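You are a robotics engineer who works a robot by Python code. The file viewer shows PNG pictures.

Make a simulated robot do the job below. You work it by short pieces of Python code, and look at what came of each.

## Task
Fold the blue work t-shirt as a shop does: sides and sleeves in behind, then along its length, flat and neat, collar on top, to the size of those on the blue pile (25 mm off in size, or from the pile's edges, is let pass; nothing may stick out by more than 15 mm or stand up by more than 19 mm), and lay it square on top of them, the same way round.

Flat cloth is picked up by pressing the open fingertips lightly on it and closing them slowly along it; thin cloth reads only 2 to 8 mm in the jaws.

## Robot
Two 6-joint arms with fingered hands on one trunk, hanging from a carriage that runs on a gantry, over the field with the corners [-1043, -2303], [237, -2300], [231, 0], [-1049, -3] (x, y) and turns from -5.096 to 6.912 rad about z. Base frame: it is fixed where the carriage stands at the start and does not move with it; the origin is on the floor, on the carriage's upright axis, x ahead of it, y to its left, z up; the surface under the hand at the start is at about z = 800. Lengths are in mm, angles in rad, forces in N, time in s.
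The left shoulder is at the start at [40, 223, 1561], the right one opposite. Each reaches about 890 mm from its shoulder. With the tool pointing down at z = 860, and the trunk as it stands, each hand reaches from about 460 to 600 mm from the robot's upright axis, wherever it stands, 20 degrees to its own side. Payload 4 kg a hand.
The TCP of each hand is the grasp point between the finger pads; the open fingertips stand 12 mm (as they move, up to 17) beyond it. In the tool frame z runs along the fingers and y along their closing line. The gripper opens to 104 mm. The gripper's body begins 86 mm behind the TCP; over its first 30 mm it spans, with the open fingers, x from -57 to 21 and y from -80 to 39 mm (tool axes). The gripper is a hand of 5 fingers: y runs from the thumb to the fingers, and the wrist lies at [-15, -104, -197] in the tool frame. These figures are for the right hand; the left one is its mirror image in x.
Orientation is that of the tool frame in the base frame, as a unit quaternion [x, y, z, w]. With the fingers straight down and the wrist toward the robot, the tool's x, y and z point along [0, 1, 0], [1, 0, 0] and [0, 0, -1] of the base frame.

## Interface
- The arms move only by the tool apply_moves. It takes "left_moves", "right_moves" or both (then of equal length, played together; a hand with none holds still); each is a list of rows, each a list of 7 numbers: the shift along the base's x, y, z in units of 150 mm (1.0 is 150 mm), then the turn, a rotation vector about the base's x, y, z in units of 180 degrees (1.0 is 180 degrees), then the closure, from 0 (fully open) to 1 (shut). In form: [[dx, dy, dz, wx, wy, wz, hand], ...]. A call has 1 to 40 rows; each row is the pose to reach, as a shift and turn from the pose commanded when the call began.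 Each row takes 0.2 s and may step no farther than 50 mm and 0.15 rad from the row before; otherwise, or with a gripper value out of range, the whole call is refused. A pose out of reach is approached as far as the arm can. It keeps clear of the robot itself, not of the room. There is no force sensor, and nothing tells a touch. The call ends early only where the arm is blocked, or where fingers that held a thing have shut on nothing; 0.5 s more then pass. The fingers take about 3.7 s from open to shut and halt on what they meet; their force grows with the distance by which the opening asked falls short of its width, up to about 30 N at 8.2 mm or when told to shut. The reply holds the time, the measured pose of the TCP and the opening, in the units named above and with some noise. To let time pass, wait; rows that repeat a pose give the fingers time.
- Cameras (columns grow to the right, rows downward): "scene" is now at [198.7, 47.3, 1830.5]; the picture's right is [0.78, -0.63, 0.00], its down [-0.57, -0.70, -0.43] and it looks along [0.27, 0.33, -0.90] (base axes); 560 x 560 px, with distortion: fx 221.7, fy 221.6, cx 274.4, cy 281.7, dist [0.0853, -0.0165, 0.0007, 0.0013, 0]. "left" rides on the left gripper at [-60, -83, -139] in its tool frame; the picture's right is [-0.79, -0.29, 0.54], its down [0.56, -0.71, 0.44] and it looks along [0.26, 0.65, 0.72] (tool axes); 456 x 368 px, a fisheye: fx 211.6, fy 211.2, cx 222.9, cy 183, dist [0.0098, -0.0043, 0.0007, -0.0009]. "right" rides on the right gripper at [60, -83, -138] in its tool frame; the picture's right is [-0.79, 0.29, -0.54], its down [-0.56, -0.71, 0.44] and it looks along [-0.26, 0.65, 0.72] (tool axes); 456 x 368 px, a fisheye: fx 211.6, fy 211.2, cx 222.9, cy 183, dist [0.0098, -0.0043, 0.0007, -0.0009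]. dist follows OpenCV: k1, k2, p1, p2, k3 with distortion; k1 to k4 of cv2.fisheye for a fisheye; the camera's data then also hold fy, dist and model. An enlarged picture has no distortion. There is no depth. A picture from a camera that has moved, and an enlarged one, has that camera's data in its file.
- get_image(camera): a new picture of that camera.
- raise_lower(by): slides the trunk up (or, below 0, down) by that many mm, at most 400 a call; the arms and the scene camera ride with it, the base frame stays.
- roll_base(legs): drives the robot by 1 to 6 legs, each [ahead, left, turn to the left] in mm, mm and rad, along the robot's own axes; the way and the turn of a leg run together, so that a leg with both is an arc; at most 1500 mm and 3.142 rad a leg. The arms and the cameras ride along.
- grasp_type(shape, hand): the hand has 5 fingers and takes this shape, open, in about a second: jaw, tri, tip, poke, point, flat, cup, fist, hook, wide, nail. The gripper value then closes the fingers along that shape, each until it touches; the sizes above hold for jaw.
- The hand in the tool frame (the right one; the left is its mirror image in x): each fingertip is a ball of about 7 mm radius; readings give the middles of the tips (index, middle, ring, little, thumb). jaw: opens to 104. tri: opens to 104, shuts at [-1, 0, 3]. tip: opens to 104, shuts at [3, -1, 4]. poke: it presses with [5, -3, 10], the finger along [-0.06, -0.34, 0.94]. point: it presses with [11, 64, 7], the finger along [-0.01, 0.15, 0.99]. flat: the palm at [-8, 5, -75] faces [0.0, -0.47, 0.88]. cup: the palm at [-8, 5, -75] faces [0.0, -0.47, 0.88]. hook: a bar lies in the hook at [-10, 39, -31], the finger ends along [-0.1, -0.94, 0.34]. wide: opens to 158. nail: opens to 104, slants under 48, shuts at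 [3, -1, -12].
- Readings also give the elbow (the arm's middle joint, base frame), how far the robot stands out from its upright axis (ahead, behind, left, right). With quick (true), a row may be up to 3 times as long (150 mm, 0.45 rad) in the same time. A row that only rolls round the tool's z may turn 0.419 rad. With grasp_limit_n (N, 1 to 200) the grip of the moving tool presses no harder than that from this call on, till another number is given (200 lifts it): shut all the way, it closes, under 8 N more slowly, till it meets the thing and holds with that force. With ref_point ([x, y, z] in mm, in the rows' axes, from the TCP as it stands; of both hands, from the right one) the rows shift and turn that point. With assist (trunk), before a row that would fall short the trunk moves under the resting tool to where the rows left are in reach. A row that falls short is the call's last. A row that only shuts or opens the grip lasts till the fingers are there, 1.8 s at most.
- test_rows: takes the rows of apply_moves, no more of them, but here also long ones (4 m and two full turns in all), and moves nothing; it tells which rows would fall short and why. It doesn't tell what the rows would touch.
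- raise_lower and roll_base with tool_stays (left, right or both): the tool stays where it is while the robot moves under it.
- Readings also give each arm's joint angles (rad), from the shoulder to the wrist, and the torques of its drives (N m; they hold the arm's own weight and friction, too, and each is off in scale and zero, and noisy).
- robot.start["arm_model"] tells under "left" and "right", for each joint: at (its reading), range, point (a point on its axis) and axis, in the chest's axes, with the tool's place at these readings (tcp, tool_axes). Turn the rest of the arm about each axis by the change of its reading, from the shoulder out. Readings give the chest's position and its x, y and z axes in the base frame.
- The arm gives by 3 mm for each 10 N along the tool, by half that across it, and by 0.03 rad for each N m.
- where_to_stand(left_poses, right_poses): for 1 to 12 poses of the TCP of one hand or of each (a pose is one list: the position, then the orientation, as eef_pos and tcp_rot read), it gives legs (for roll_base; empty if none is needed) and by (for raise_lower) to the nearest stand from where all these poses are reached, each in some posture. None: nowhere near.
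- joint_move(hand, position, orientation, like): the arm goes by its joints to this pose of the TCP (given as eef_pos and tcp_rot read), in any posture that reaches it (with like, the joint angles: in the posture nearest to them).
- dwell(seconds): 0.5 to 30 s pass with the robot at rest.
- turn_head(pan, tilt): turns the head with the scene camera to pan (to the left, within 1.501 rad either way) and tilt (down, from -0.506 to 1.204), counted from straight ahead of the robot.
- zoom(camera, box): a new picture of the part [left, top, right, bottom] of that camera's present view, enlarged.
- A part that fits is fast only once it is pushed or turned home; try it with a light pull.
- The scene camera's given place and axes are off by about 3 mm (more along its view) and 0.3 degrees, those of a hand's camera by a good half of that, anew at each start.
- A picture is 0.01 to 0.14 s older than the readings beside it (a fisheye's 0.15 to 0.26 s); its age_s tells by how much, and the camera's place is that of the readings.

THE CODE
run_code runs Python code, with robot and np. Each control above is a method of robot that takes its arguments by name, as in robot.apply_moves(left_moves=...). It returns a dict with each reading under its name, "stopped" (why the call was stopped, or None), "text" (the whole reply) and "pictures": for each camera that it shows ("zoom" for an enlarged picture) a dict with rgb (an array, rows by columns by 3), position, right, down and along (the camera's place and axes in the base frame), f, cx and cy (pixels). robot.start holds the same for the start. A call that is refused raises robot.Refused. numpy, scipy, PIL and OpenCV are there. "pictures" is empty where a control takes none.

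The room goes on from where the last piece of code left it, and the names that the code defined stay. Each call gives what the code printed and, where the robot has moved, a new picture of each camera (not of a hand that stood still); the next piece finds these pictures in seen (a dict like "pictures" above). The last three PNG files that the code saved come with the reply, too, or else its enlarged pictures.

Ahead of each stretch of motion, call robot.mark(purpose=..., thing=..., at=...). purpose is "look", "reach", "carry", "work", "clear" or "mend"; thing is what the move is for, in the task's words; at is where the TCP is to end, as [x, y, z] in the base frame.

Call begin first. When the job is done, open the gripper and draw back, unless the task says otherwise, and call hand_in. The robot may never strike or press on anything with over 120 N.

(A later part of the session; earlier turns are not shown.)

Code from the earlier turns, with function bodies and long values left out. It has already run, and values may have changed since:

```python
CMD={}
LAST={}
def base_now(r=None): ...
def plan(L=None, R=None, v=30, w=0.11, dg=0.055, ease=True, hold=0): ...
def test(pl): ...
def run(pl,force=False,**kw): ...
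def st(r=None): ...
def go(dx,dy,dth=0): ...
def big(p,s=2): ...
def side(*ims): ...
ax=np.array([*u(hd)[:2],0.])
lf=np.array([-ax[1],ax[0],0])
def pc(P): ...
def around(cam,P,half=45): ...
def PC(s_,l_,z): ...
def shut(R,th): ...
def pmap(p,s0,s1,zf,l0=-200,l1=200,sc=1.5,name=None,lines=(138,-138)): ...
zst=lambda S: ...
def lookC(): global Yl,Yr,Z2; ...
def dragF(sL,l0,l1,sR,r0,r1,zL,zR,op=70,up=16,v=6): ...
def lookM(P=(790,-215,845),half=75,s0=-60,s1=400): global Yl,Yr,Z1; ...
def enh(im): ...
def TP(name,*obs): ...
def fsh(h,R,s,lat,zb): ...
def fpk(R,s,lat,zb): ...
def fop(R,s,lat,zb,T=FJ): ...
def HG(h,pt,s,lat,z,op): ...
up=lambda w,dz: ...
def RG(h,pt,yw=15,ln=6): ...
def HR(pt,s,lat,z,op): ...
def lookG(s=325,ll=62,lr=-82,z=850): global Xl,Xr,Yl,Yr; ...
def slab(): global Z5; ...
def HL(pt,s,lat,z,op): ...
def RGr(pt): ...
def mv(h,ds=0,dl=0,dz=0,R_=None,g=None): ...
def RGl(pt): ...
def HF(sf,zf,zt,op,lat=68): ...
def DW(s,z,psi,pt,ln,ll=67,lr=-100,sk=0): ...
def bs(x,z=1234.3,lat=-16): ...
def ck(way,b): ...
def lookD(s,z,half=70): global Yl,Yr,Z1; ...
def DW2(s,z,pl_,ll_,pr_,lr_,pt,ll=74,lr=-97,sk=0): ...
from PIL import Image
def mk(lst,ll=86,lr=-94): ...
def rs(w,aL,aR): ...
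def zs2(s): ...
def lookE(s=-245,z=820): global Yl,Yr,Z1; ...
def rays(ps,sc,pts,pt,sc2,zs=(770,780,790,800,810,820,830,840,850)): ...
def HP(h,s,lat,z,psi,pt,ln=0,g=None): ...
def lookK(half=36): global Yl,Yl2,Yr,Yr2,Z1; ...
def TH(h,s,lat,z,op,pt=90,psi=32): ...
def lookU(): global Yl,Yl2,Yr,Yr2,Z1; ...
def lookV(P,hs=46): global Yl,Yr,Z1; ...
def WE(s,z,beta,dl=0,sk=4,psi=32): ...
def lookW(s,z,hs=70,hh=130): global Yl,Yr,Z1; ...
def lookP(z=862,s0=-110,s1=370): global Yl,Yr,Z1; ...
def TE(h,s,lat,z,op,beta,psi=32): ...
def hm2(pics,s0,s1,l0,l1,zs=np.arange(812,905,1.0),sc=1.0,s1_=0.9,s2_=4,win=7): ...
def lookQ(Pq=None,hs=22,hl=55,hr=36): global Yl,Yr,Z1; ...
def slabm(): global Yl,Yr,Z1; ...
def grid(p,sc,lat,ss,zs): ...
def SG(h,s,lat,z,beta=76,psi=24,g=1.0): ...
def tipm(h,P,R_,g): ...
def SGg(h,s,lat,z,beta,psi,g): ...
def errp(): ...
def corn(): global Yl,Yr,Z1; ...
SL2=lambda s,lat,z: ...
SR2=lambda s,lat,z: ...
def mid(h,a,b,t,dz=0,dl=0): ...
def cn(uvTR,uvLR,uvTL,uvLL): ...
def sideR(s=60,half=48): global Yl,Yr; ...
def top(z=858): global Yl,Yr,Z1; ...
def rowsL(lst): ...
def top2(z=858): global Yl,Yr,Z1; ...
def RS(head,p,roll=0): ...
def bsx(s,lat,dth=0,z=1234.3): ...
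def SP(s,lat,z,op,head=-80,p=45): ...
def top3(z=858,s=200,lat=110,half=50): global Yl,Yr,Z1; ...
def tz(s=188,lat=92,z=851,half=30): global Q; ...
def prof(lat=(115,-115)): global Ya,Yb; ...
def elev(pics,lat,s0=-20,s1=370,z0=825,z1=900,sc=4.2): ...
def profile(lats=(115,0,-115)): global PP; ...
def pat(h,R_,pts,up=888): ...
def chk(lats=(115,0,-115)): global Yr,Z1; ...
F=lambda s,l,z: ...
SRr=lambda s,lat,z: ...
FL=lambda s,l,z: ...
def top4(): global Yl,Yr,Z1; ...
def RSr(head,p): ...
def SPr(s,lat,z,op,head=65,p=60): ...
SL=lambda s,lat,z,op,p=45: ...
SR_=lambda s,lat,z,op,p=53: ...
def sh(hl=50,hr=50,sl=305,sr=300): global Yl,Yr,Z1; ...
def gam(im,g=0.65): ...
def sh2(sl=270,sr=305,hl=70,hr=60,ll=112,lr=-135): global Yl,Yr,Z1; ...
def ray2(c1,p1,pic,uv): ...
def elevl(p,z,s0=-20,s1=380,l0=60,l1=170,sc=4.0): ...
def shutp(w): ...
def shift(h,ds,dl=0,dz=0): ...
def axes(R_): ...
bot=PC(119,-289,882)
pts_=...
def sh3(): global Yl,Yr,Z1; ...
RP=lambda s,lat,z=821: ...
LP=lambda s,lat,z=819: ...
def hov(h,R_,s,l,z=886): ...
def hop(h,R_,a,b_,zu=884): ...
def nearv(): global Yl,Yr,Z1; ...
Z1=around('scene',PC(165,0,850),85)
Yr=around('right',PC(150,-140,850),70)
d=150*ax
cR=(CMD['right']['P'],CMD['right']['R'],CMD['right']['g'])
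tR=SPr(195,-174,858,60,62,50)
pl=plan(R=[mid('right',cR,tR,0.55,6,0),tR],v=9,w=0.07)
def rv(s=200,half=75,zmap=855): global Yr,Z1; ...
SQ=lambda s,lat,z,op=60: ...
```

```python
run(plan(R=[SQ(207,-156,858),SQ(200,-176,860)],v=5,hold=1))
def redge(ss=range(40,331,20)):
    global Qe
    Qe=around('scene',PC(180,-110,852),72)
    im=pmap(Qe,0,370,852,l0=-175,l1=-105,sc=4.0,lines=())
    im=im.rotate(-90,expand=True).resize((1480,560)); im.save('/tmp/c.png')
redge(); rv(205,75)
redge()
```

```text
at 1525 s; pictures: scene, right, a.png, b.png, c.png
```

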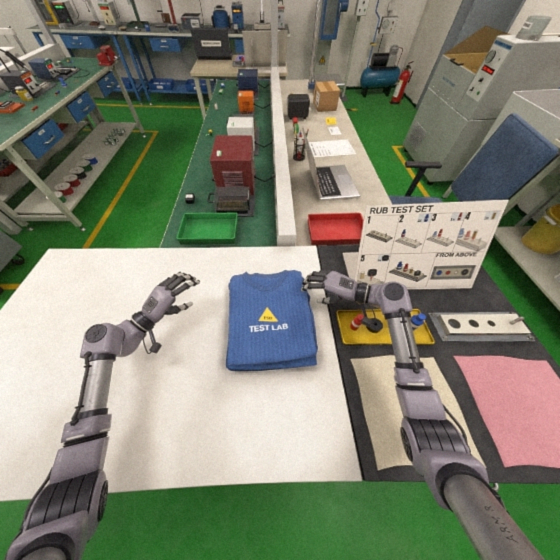

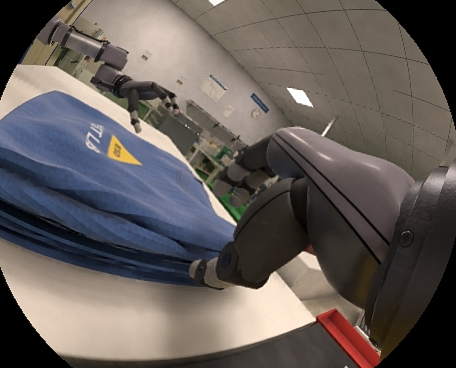

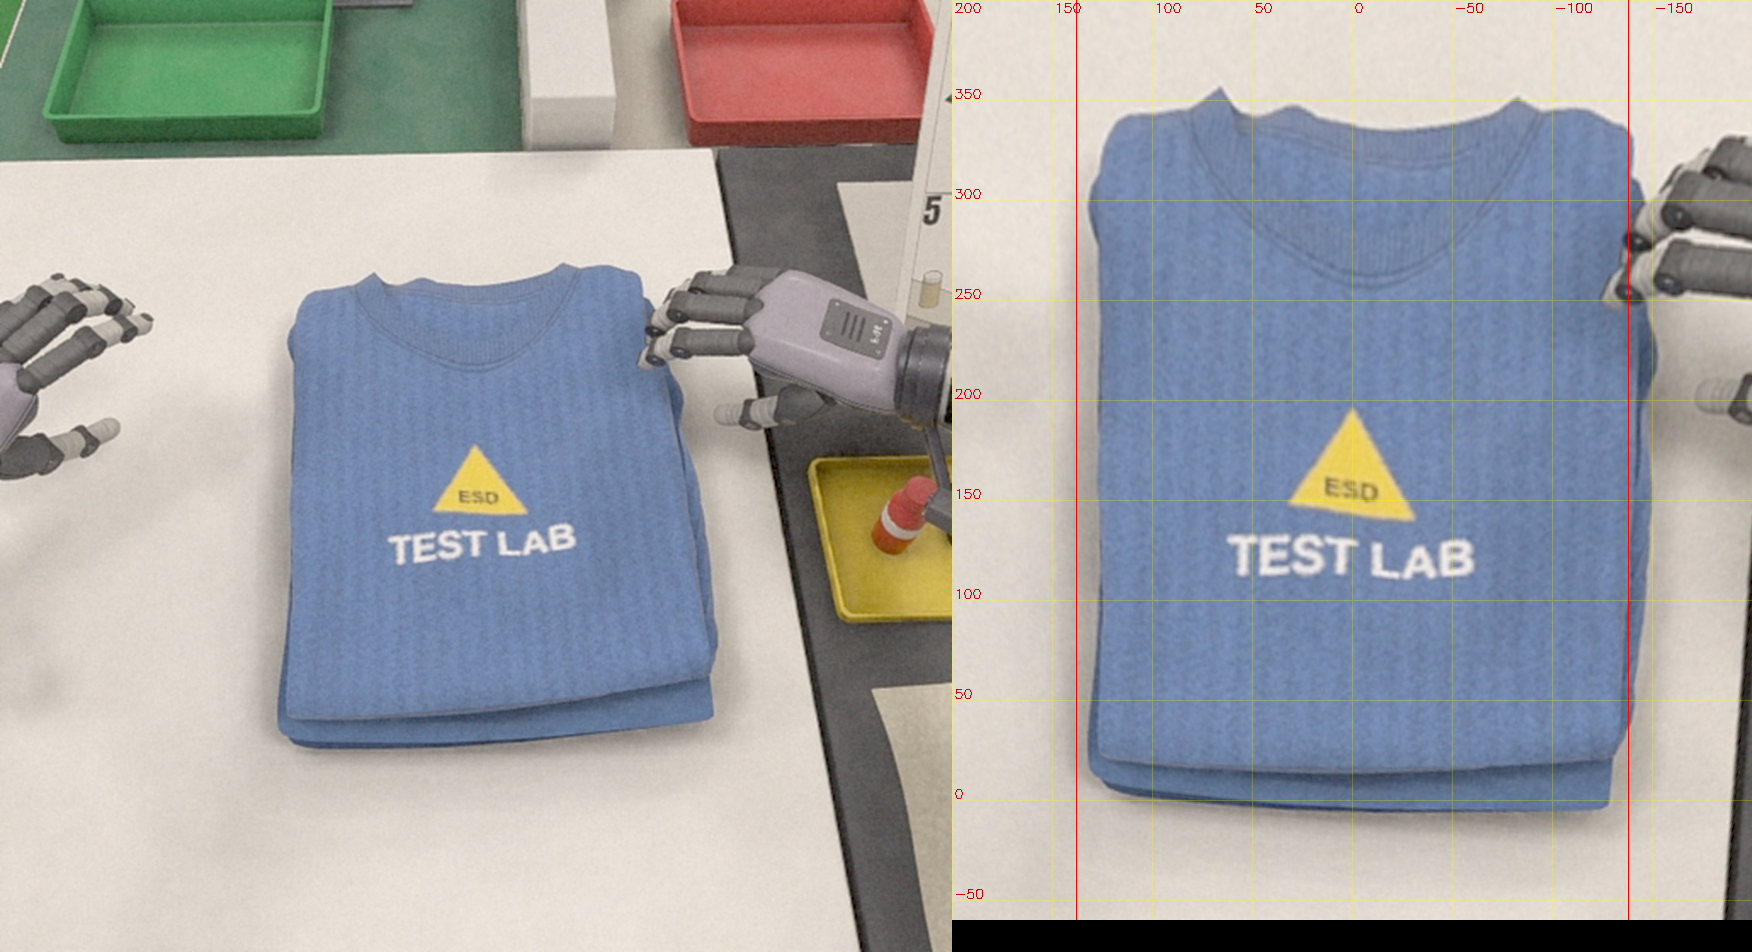

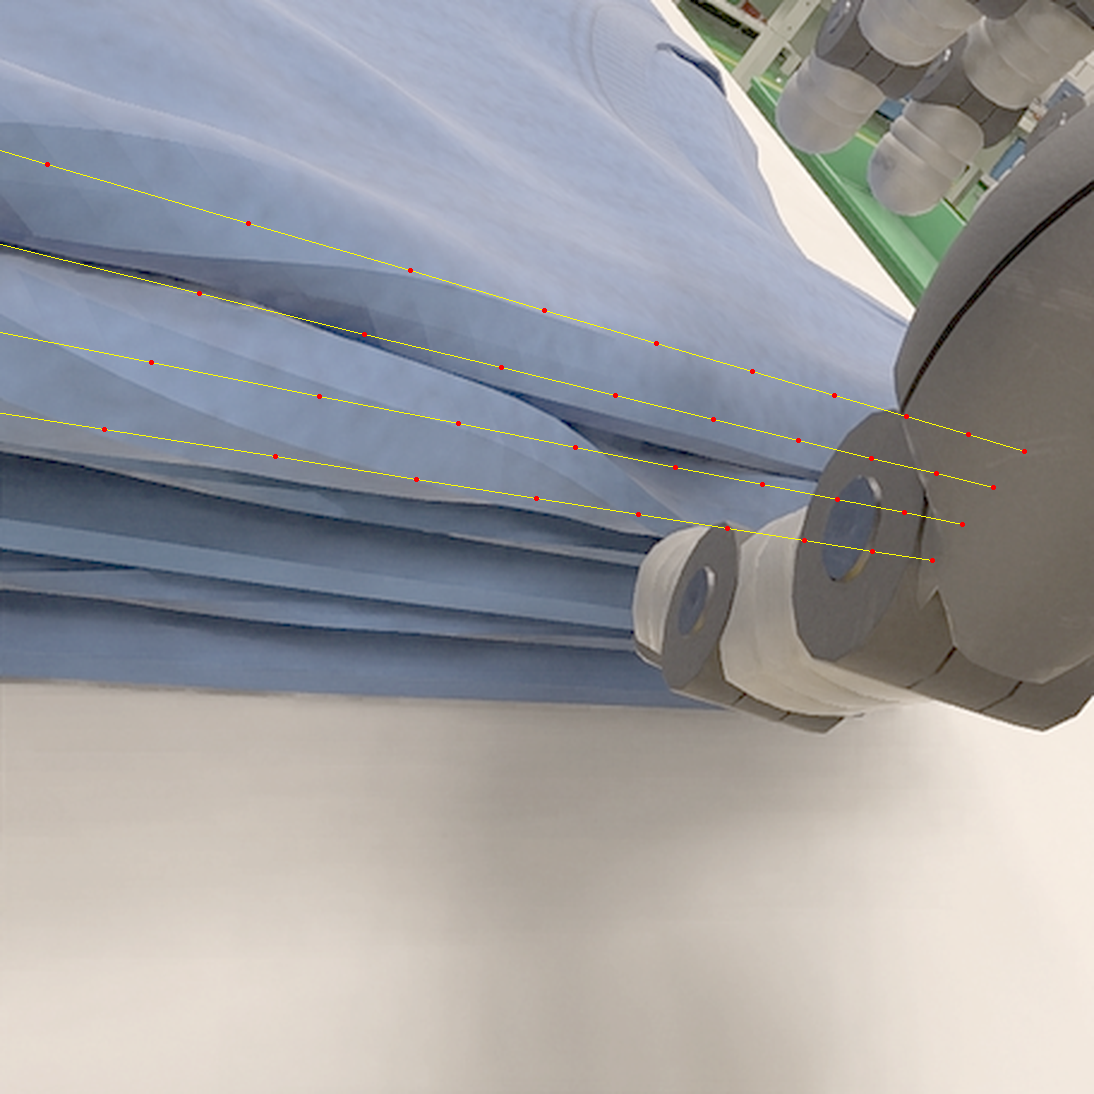

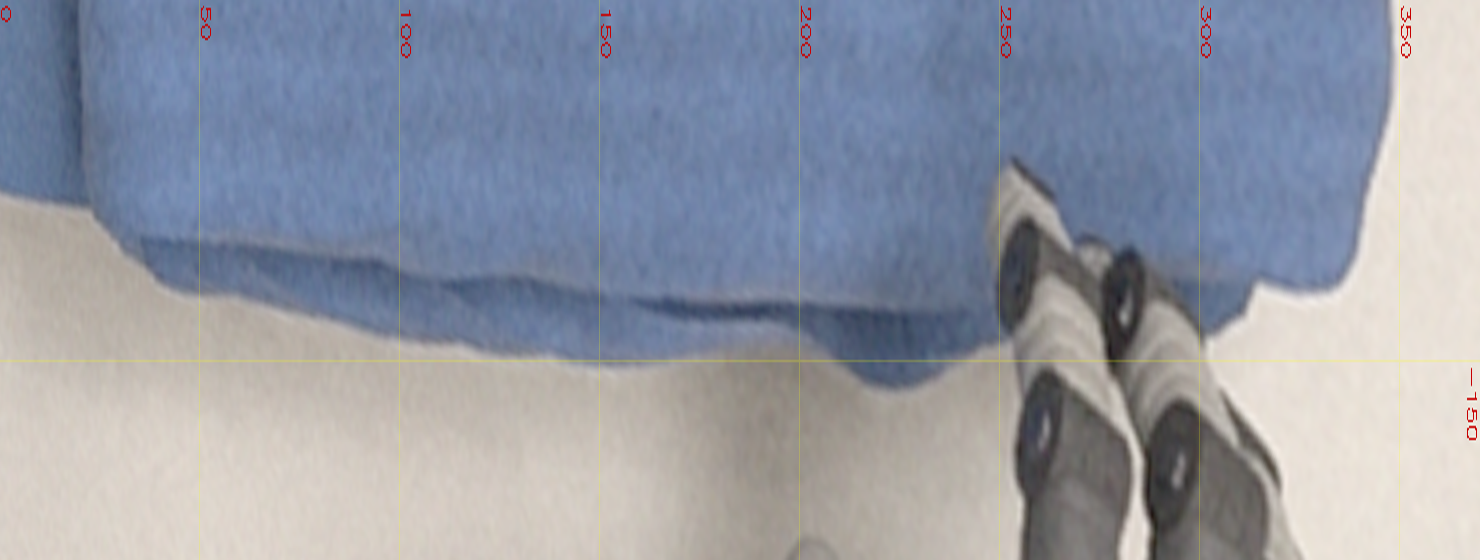

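```python
def clr(w_):
    d={k:int(np.linalg.norm(w_[0]+w_[1]@np.array(v[0],float)-bot)-v[1]) for k,v in pts_.items()}; k=min(d,key=d.get); return k,d[k]
SQ2=lambda s,lat,z,op=76,head=62,p=62: SPr(s,lat,z,op,head,p)
for s,l in((228,-166),(228,-145),(155,-164),(155,-142),(105,-161),(105,-139)):
    for f,nm in((SQ,'p50'),(SQ2,'p62')):
        w_=f(s,l,849.5); print(s,l,nm,clr(w_),np.round(pc(tipm('right',*w_)[1])),end=' | ')
    print()
print(clr((CMD['right']['P'],CMD['right']['R'])))
Q=around('left',PC(110,-285,900),30); big(Q,2).save('/tmp/c.png')
```

```text
228 -166 p50 ('cam', 33) [ 264. -119.  897.] | 228 -166 p62 ('cam', 70) [275. -99. 891.] | 
228 -145 p50 ('wrist', 34) [264. -98. 897.] | 228 -145 p62 ('wrist', 74) [275. -78. 891.] | 
155 -164 p50 ('flange', 13) [ 191. -117.  897.] | 155 -164 p62 ('flange', 46) [202. -97. 891.] | 
155 -142 p50 ('flange', 21) [191. -95. 897.] | 155 -142 p62 ('flange', 57) [202. -75. 891.] | 
105 -161 p50 ('palm', 35) [ 141. -114.  897.] | 105 -161 p62 ('flange', 57) [152. -94. 891.] | 
105 -139 p50 ('flange', 44) [141. -92. 897.] | 105 -139 p62 ('flange', 68) [152. -72. 891.] | 
('flange', 32)
at 1525 s; pictures: c.png
```

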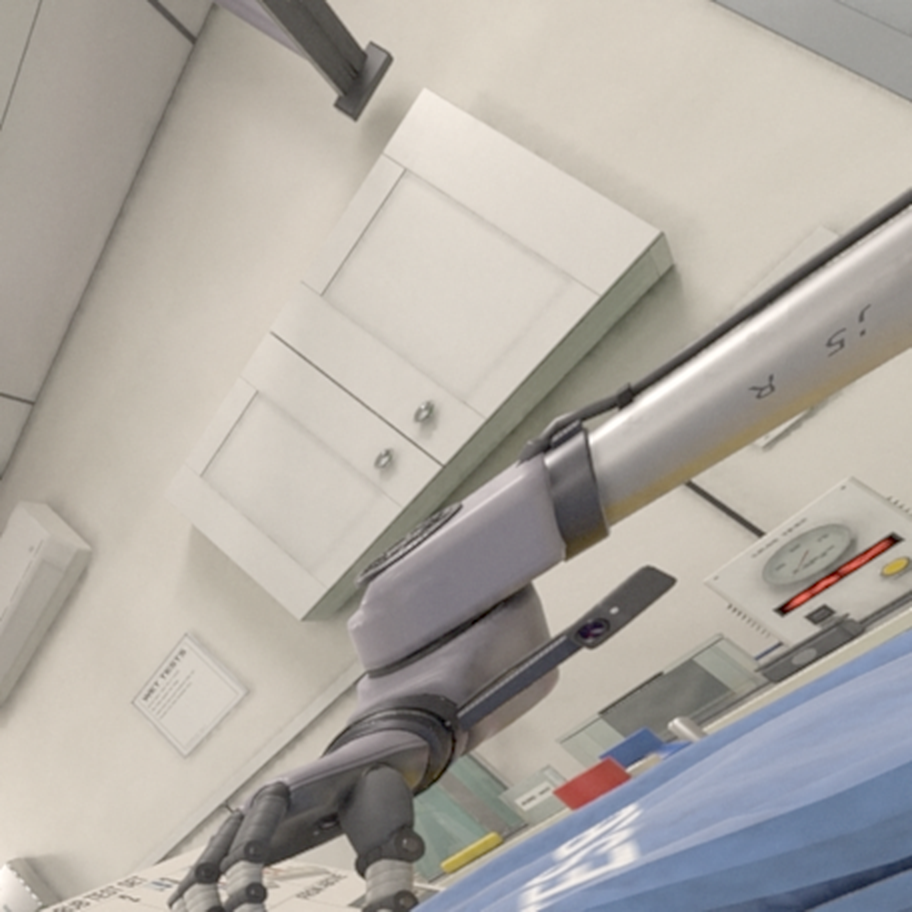

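```python
SQ3=lambda s,lat,z=849.5: SPr(s,lat,z,68,62,56)
way=[SQ3(224,-170,851),SQ3(229,-160),SQ3(230,-145)]
print([clr(w_) for w_ in way]); run(plan(R=way,v=6))
way=[SQ3(228,-165,850),SQ3(190,-168,850.5),SQ3(156,-164,850),SQ3(155,-142.5)]
print([clr(w_) for w_ in way]); run(plan(R=way,v=7))
way=[SQ3(153,-162,850),SQ3(128,-165,850.5),SQ3(105,-161,850),SQ3(104,-140)]
print([clr(w_) for w_ in way]); run(plan(R=way,v=7))
run(plan(R=[SQ3(102,-158,851),SQ3(80,-175,866)],v=7)); errp()
rv(150,85); redge()
```

```text
[('cam', 50), ('wrist', 56), ('wrist', 54)]
[('cam', 53), ('flange', 36), ('flange', 29), ('flange', 39)]
[('flange', 30), ('flange', 35), ('flange', 47), ('flange', 55)]
left err s,lat,z [-0.3  0.1 -0.5] tips [[264.0, 215.0, 933.0], [278.0, 228.0, 933.0], [234.0, 257.0, 852.0]] dtq [-0.78 -0.46  0.01  0.51 -0.05  0.07  0.01]
right err s,lat,z [-0.7  0.  -0.5] tips [[103.0, -110.0, 911.0], [120.0, -118.0, 911.0], [80.0, -174.0, 867.0]] dtq [-3.92  1.75  0.21 -0.23 -0.3   0.3  -0.07]
at 1537 s; pictures: scene, right, a.png, b.png, c.png
```

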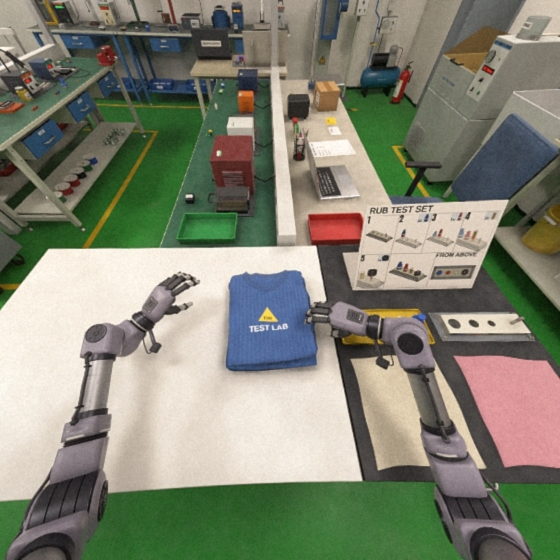

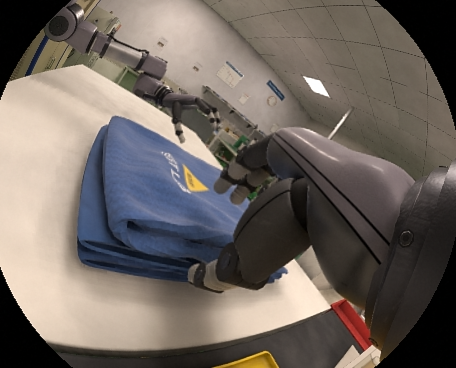

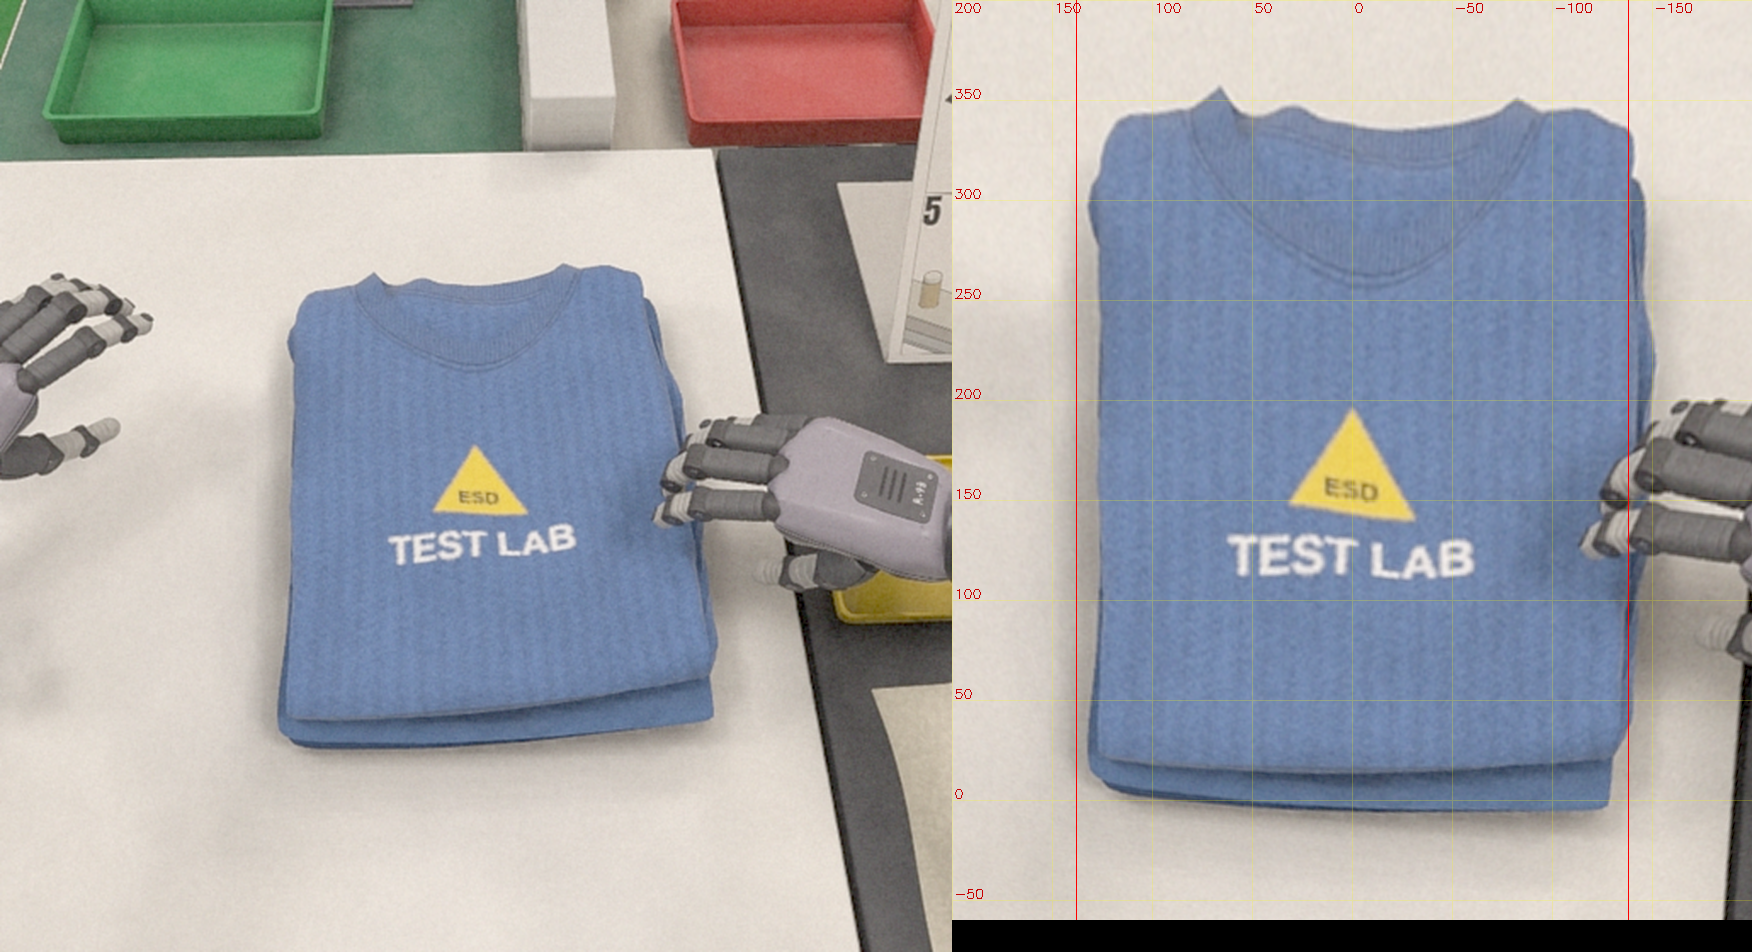

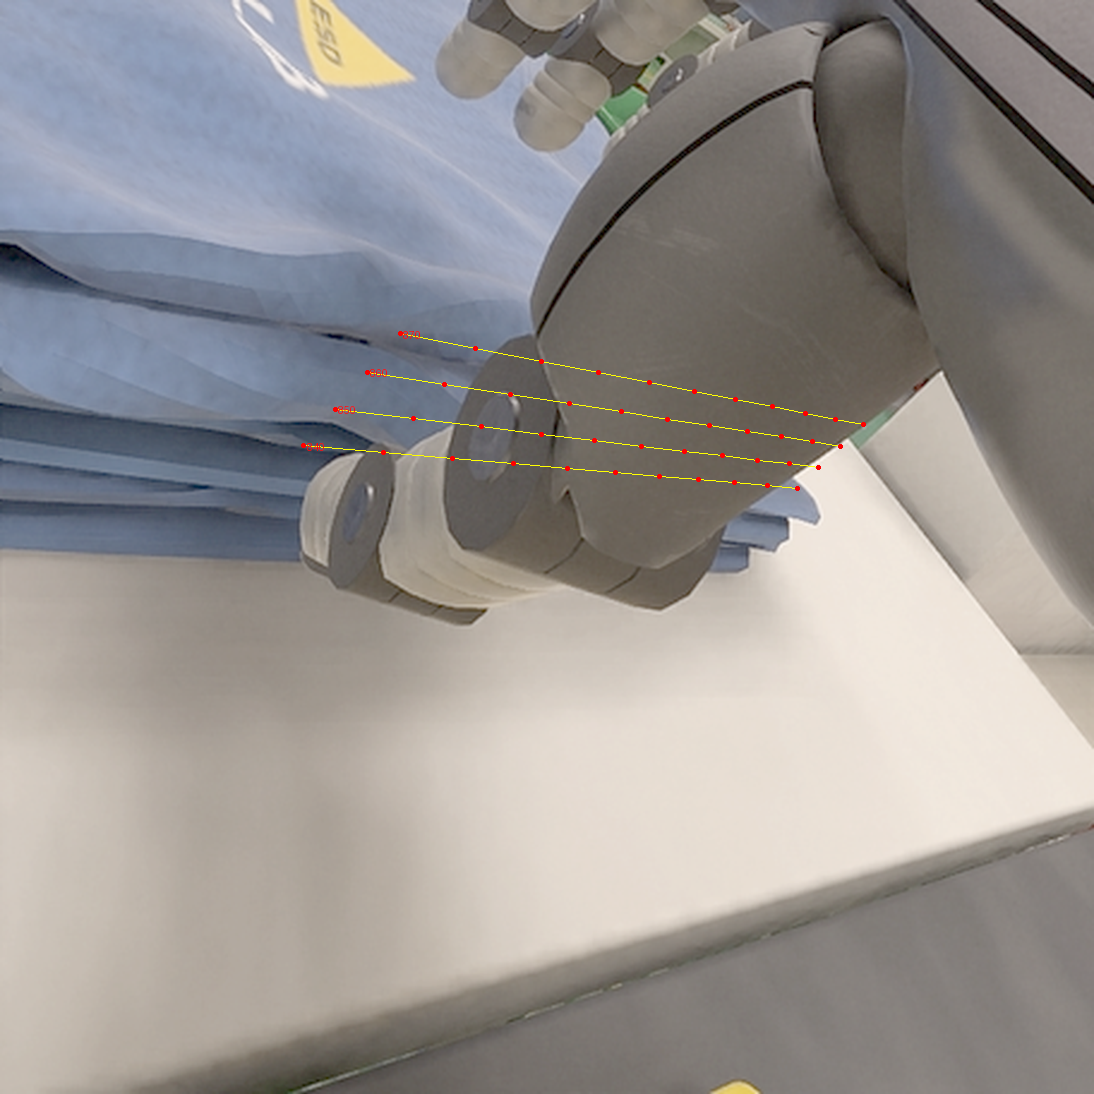

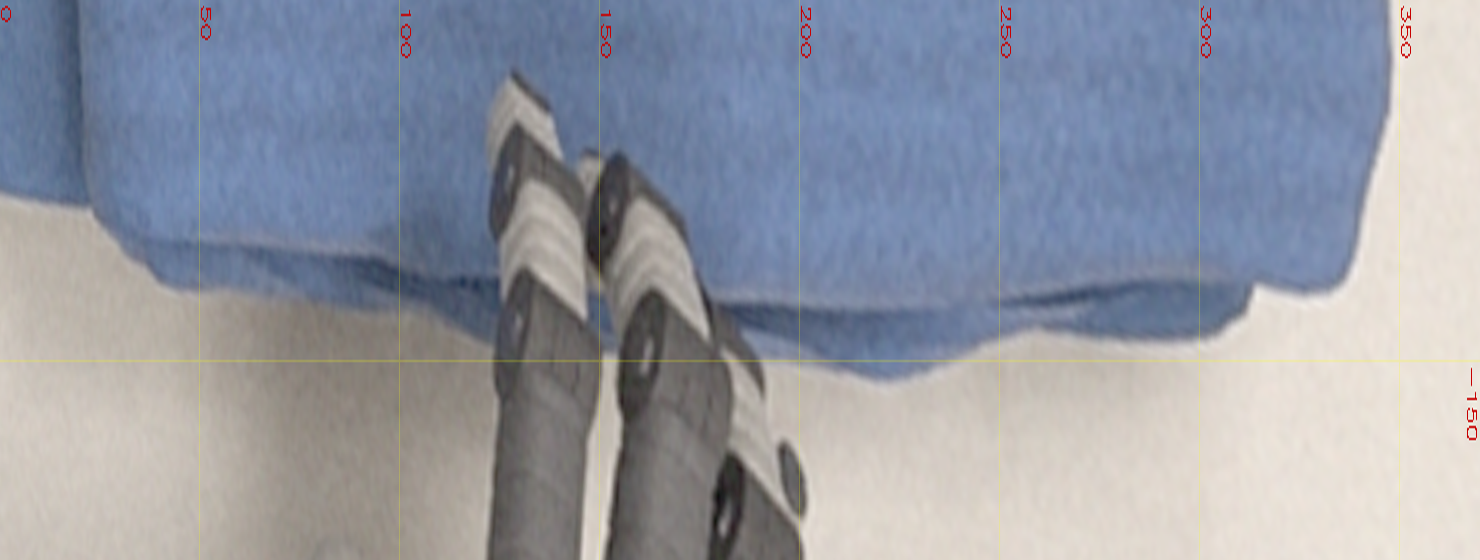

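```python
PP=[around('left',PC(s,l,865),h) for s,l,h in((330,115,34),(250,115,40),(170,115,44),(90,115,44),(20,115,44),(330,-110,26),(200,-115,30),(60,-115,30))]
print(pc(PP[0]['position']))
Image.fromarray(np.vstack([elev(PP[:5],120),elev(PP,0),elev(PP,-120)])).save('/tmp/b.png')
Yr=around('right',PC(70,-135,858),80); gam(grid(Yr,2.4,-136,range(20,201,20),(840,850,860,870,880)),0.75).save('/tmp/c.png')
```

```text
[ 92.9 311.5 894.2]
at 1537 s; pictures: b.png, c.png
```

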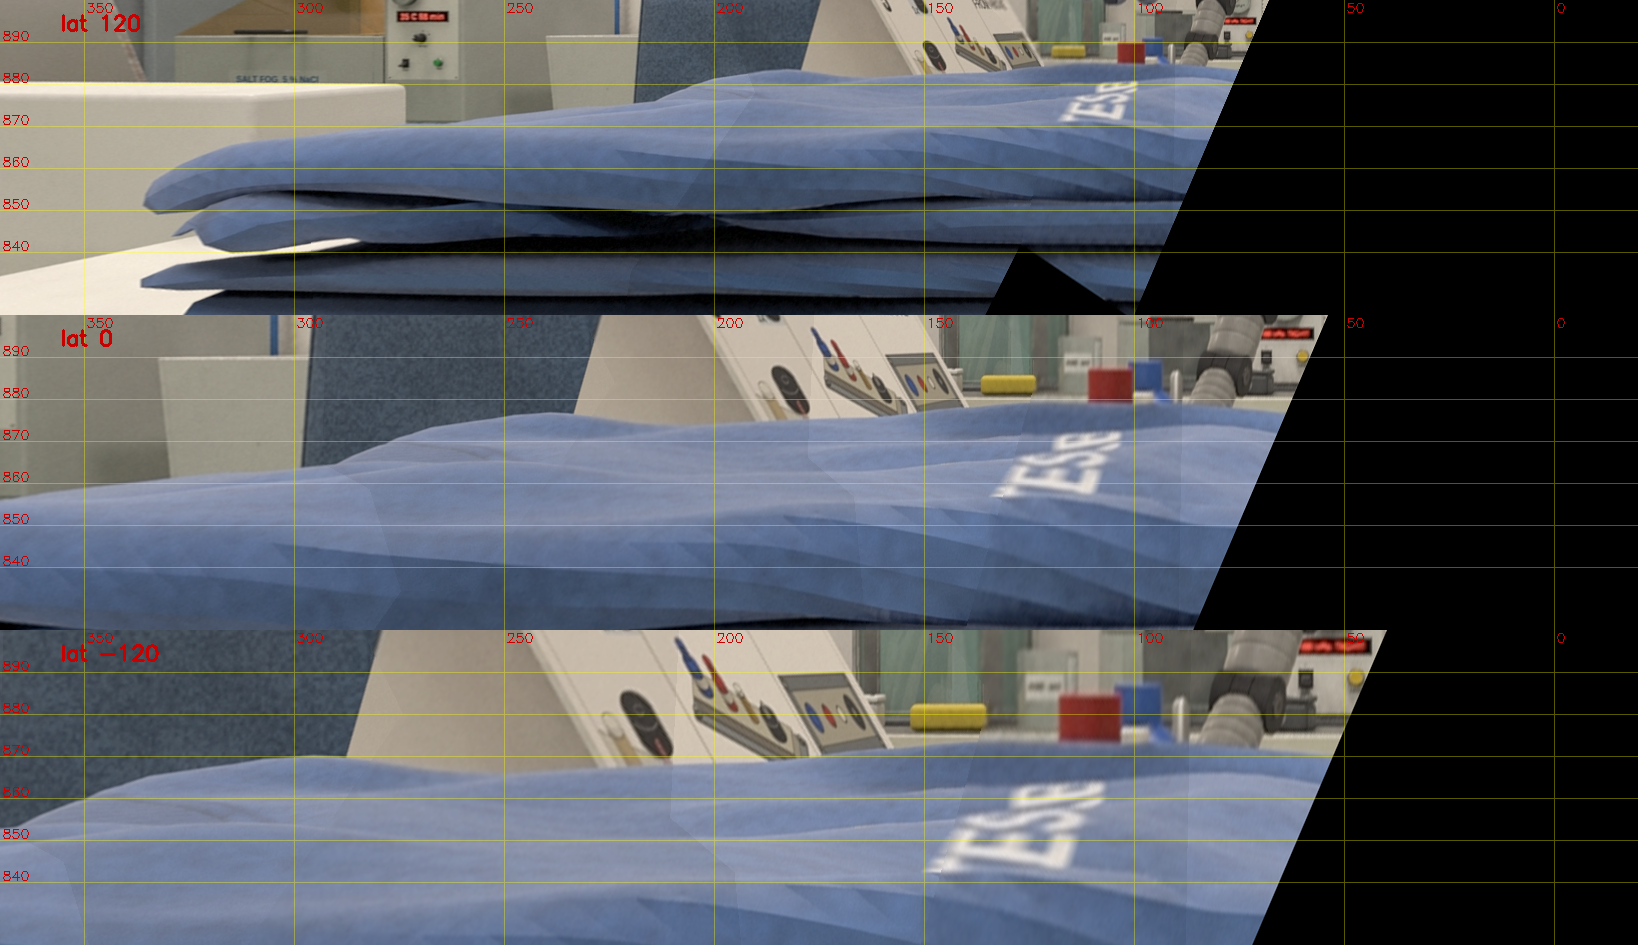

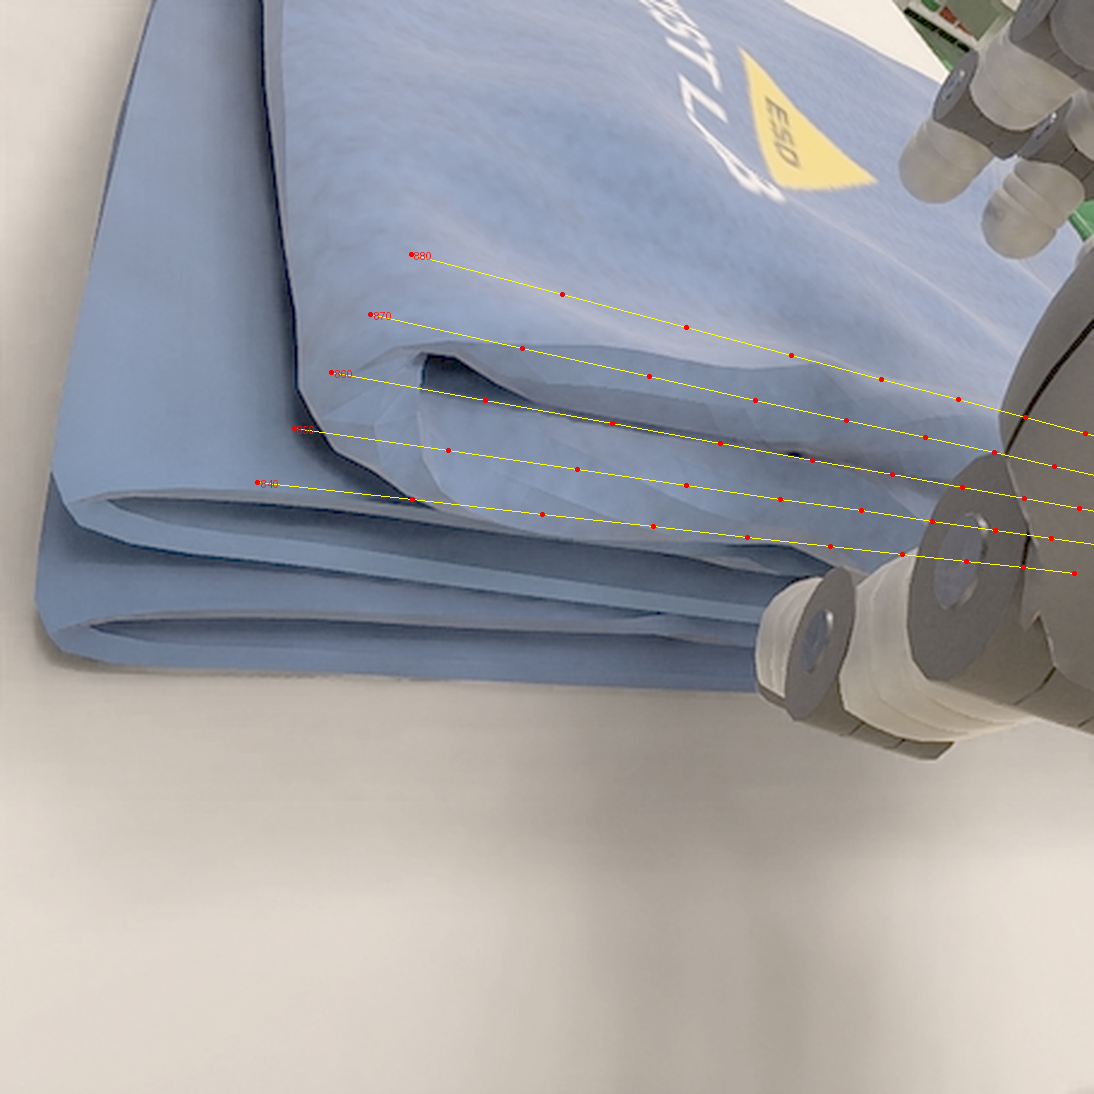

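```python
eL=CMD['left']['P']+np.array([0,0,110.])-110*ax; eR=CMD['right']['P']+np.array([0,0,110.])-15*ax-15*lf
robot.mark(purpose='clear',thing='blue work t-shirt',at=[float(x) for x in eR-230*ax])
pl=plan(L=[(eL,None,0.0)],R=[(eR,None,0.0)],v=16); print(test(pl)); run(pl)
Qf=around('scene',PC(335,0,855),50); 
d=-230*ax; go(d[0],d[1]); st()
Z1=around('scene',PC(165,0,850),75)
side(big(Z1,1.7),pmap(Z1,-60,400,855,sc=2.0)).save('/tmp/a.png'); big(Qf,2).save('/tmp/b.png')
Yl=around('left',PC(170,0,840),80); Yr=around('right',PC(170,0,840),80)
gam(side(big(Yl,1.9),big(Yr,1.9)),0.85).save('/tmp/c.png')
```

```text
['every row is in reach']
left pos [492.6, 8.7, 1005.1] err [0. 0. 0.] open 97.3 q [0.042, 0.674, 0.0, 2.04, 1.806, -0.538, -0.942] tq [11.99, 7.64, 0.12, 9.27, 0.11, 0.75, 0.0]
right pos [462.6, -395.7, 1001.3] err [0. 0. 0.] open 96.1 q [0.188, 0.574, 0.0, 2.197, 1.435, -1.189, -0.532] tq [7.98, 8.34, 0.08, 5.27, -0.03, 1.21, 0.34]
base [-3.3700e+01 -2.5450e+02  7.5000e-02  1.2346e+03] t 1541.5
at 1544 s; pictures: scene, right, left, a.png, b.png, c.png
```

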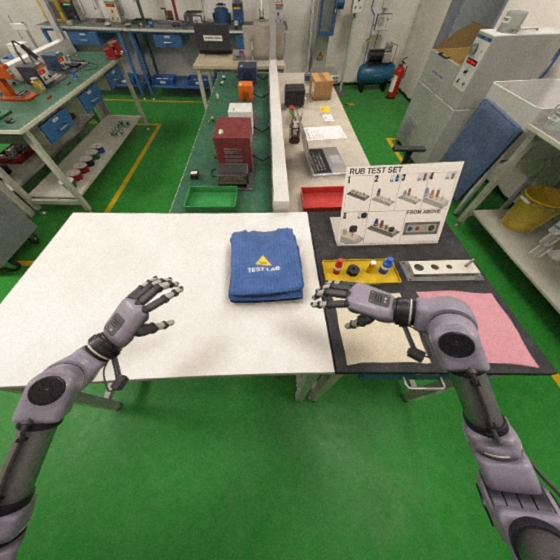

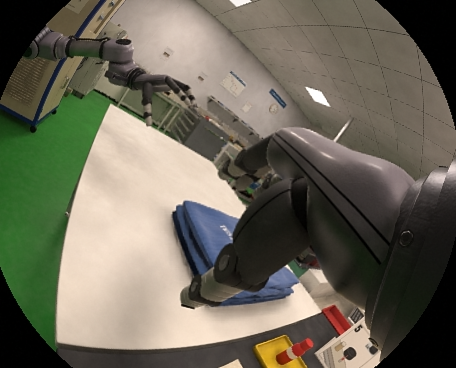

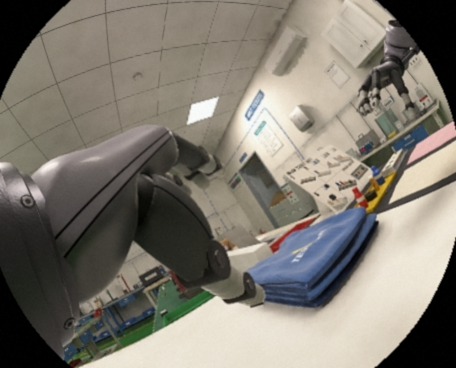

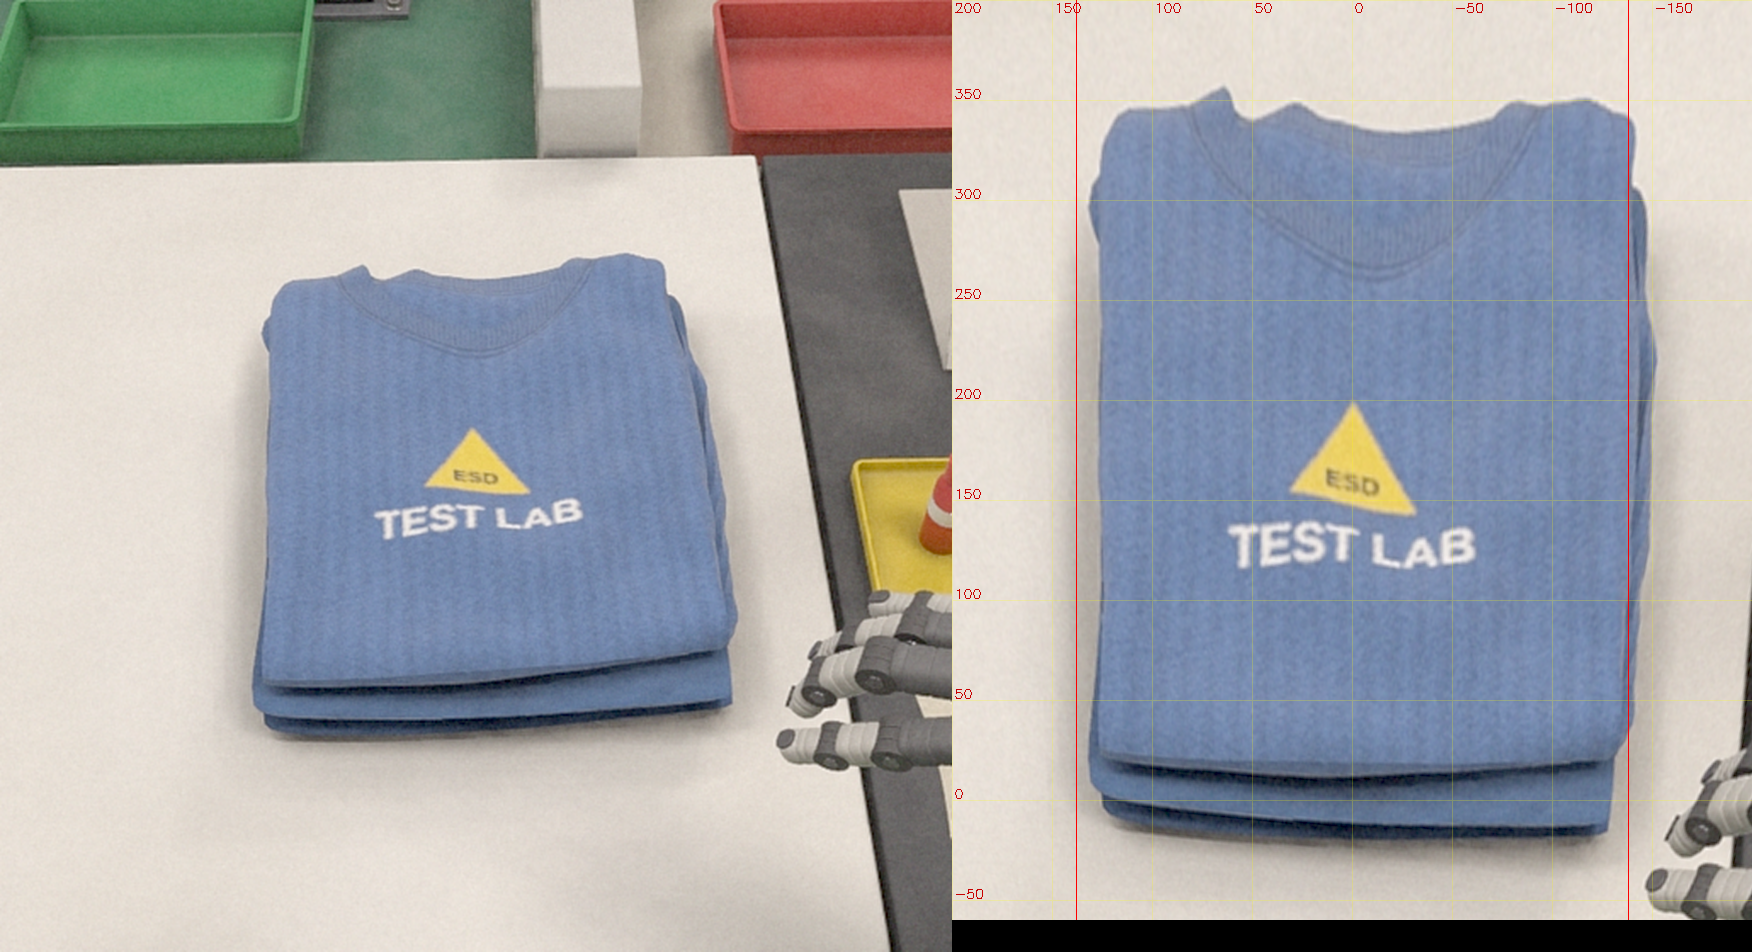

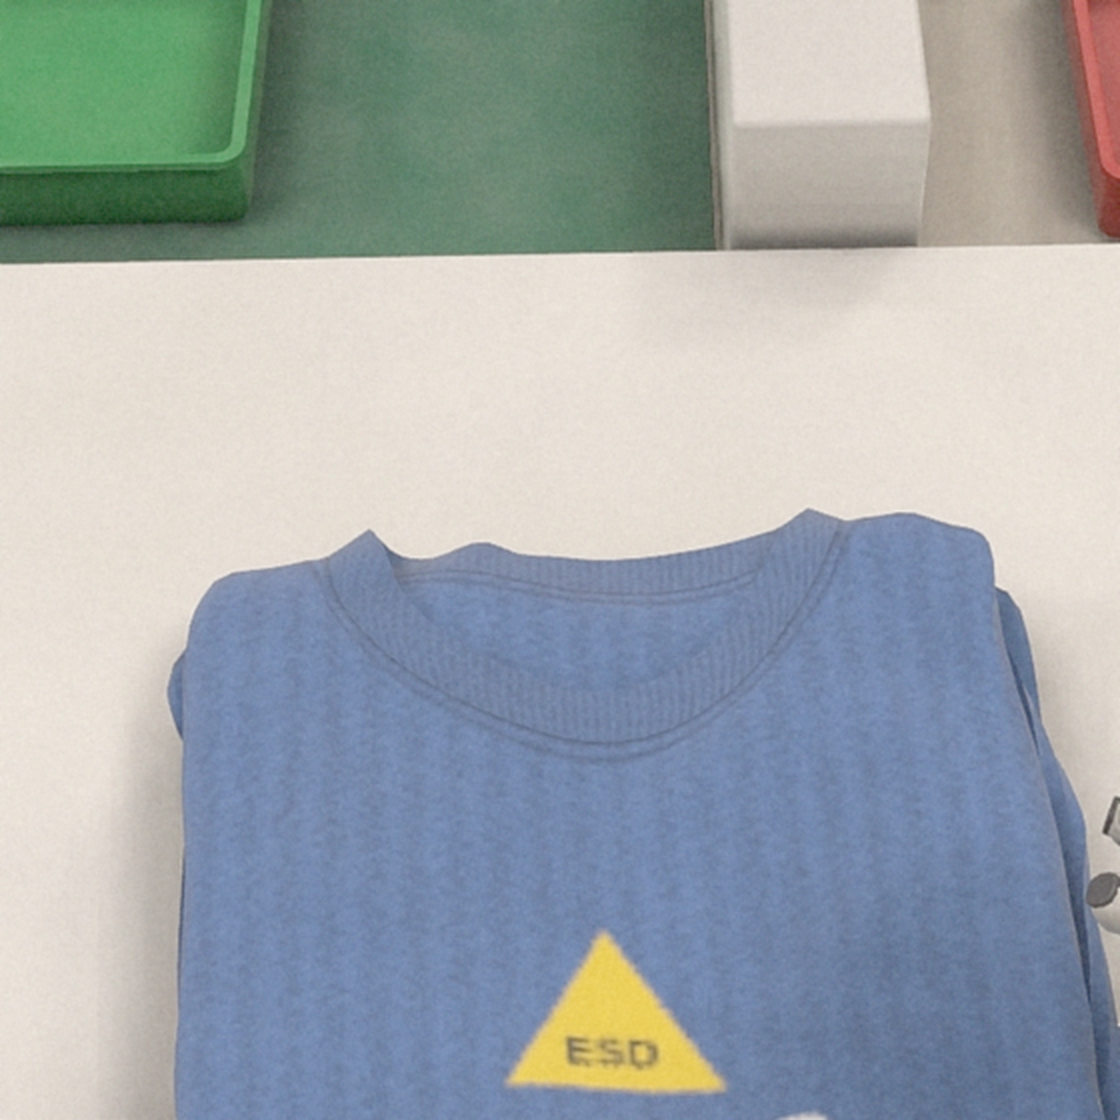

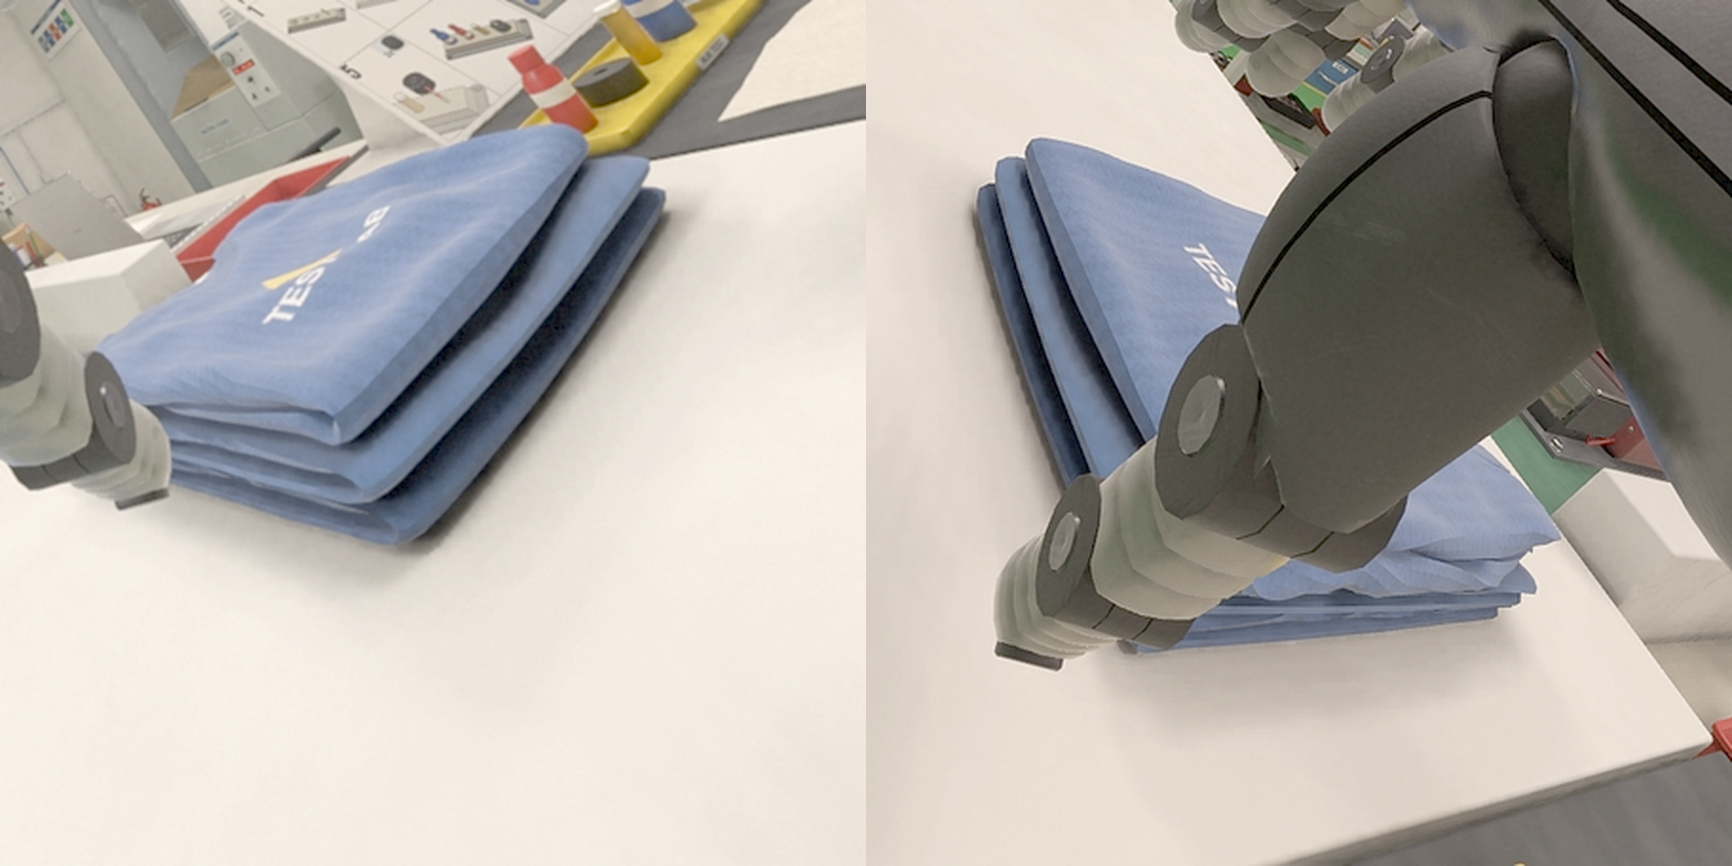

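Request:
hand_in()

```text
Handed in.
```

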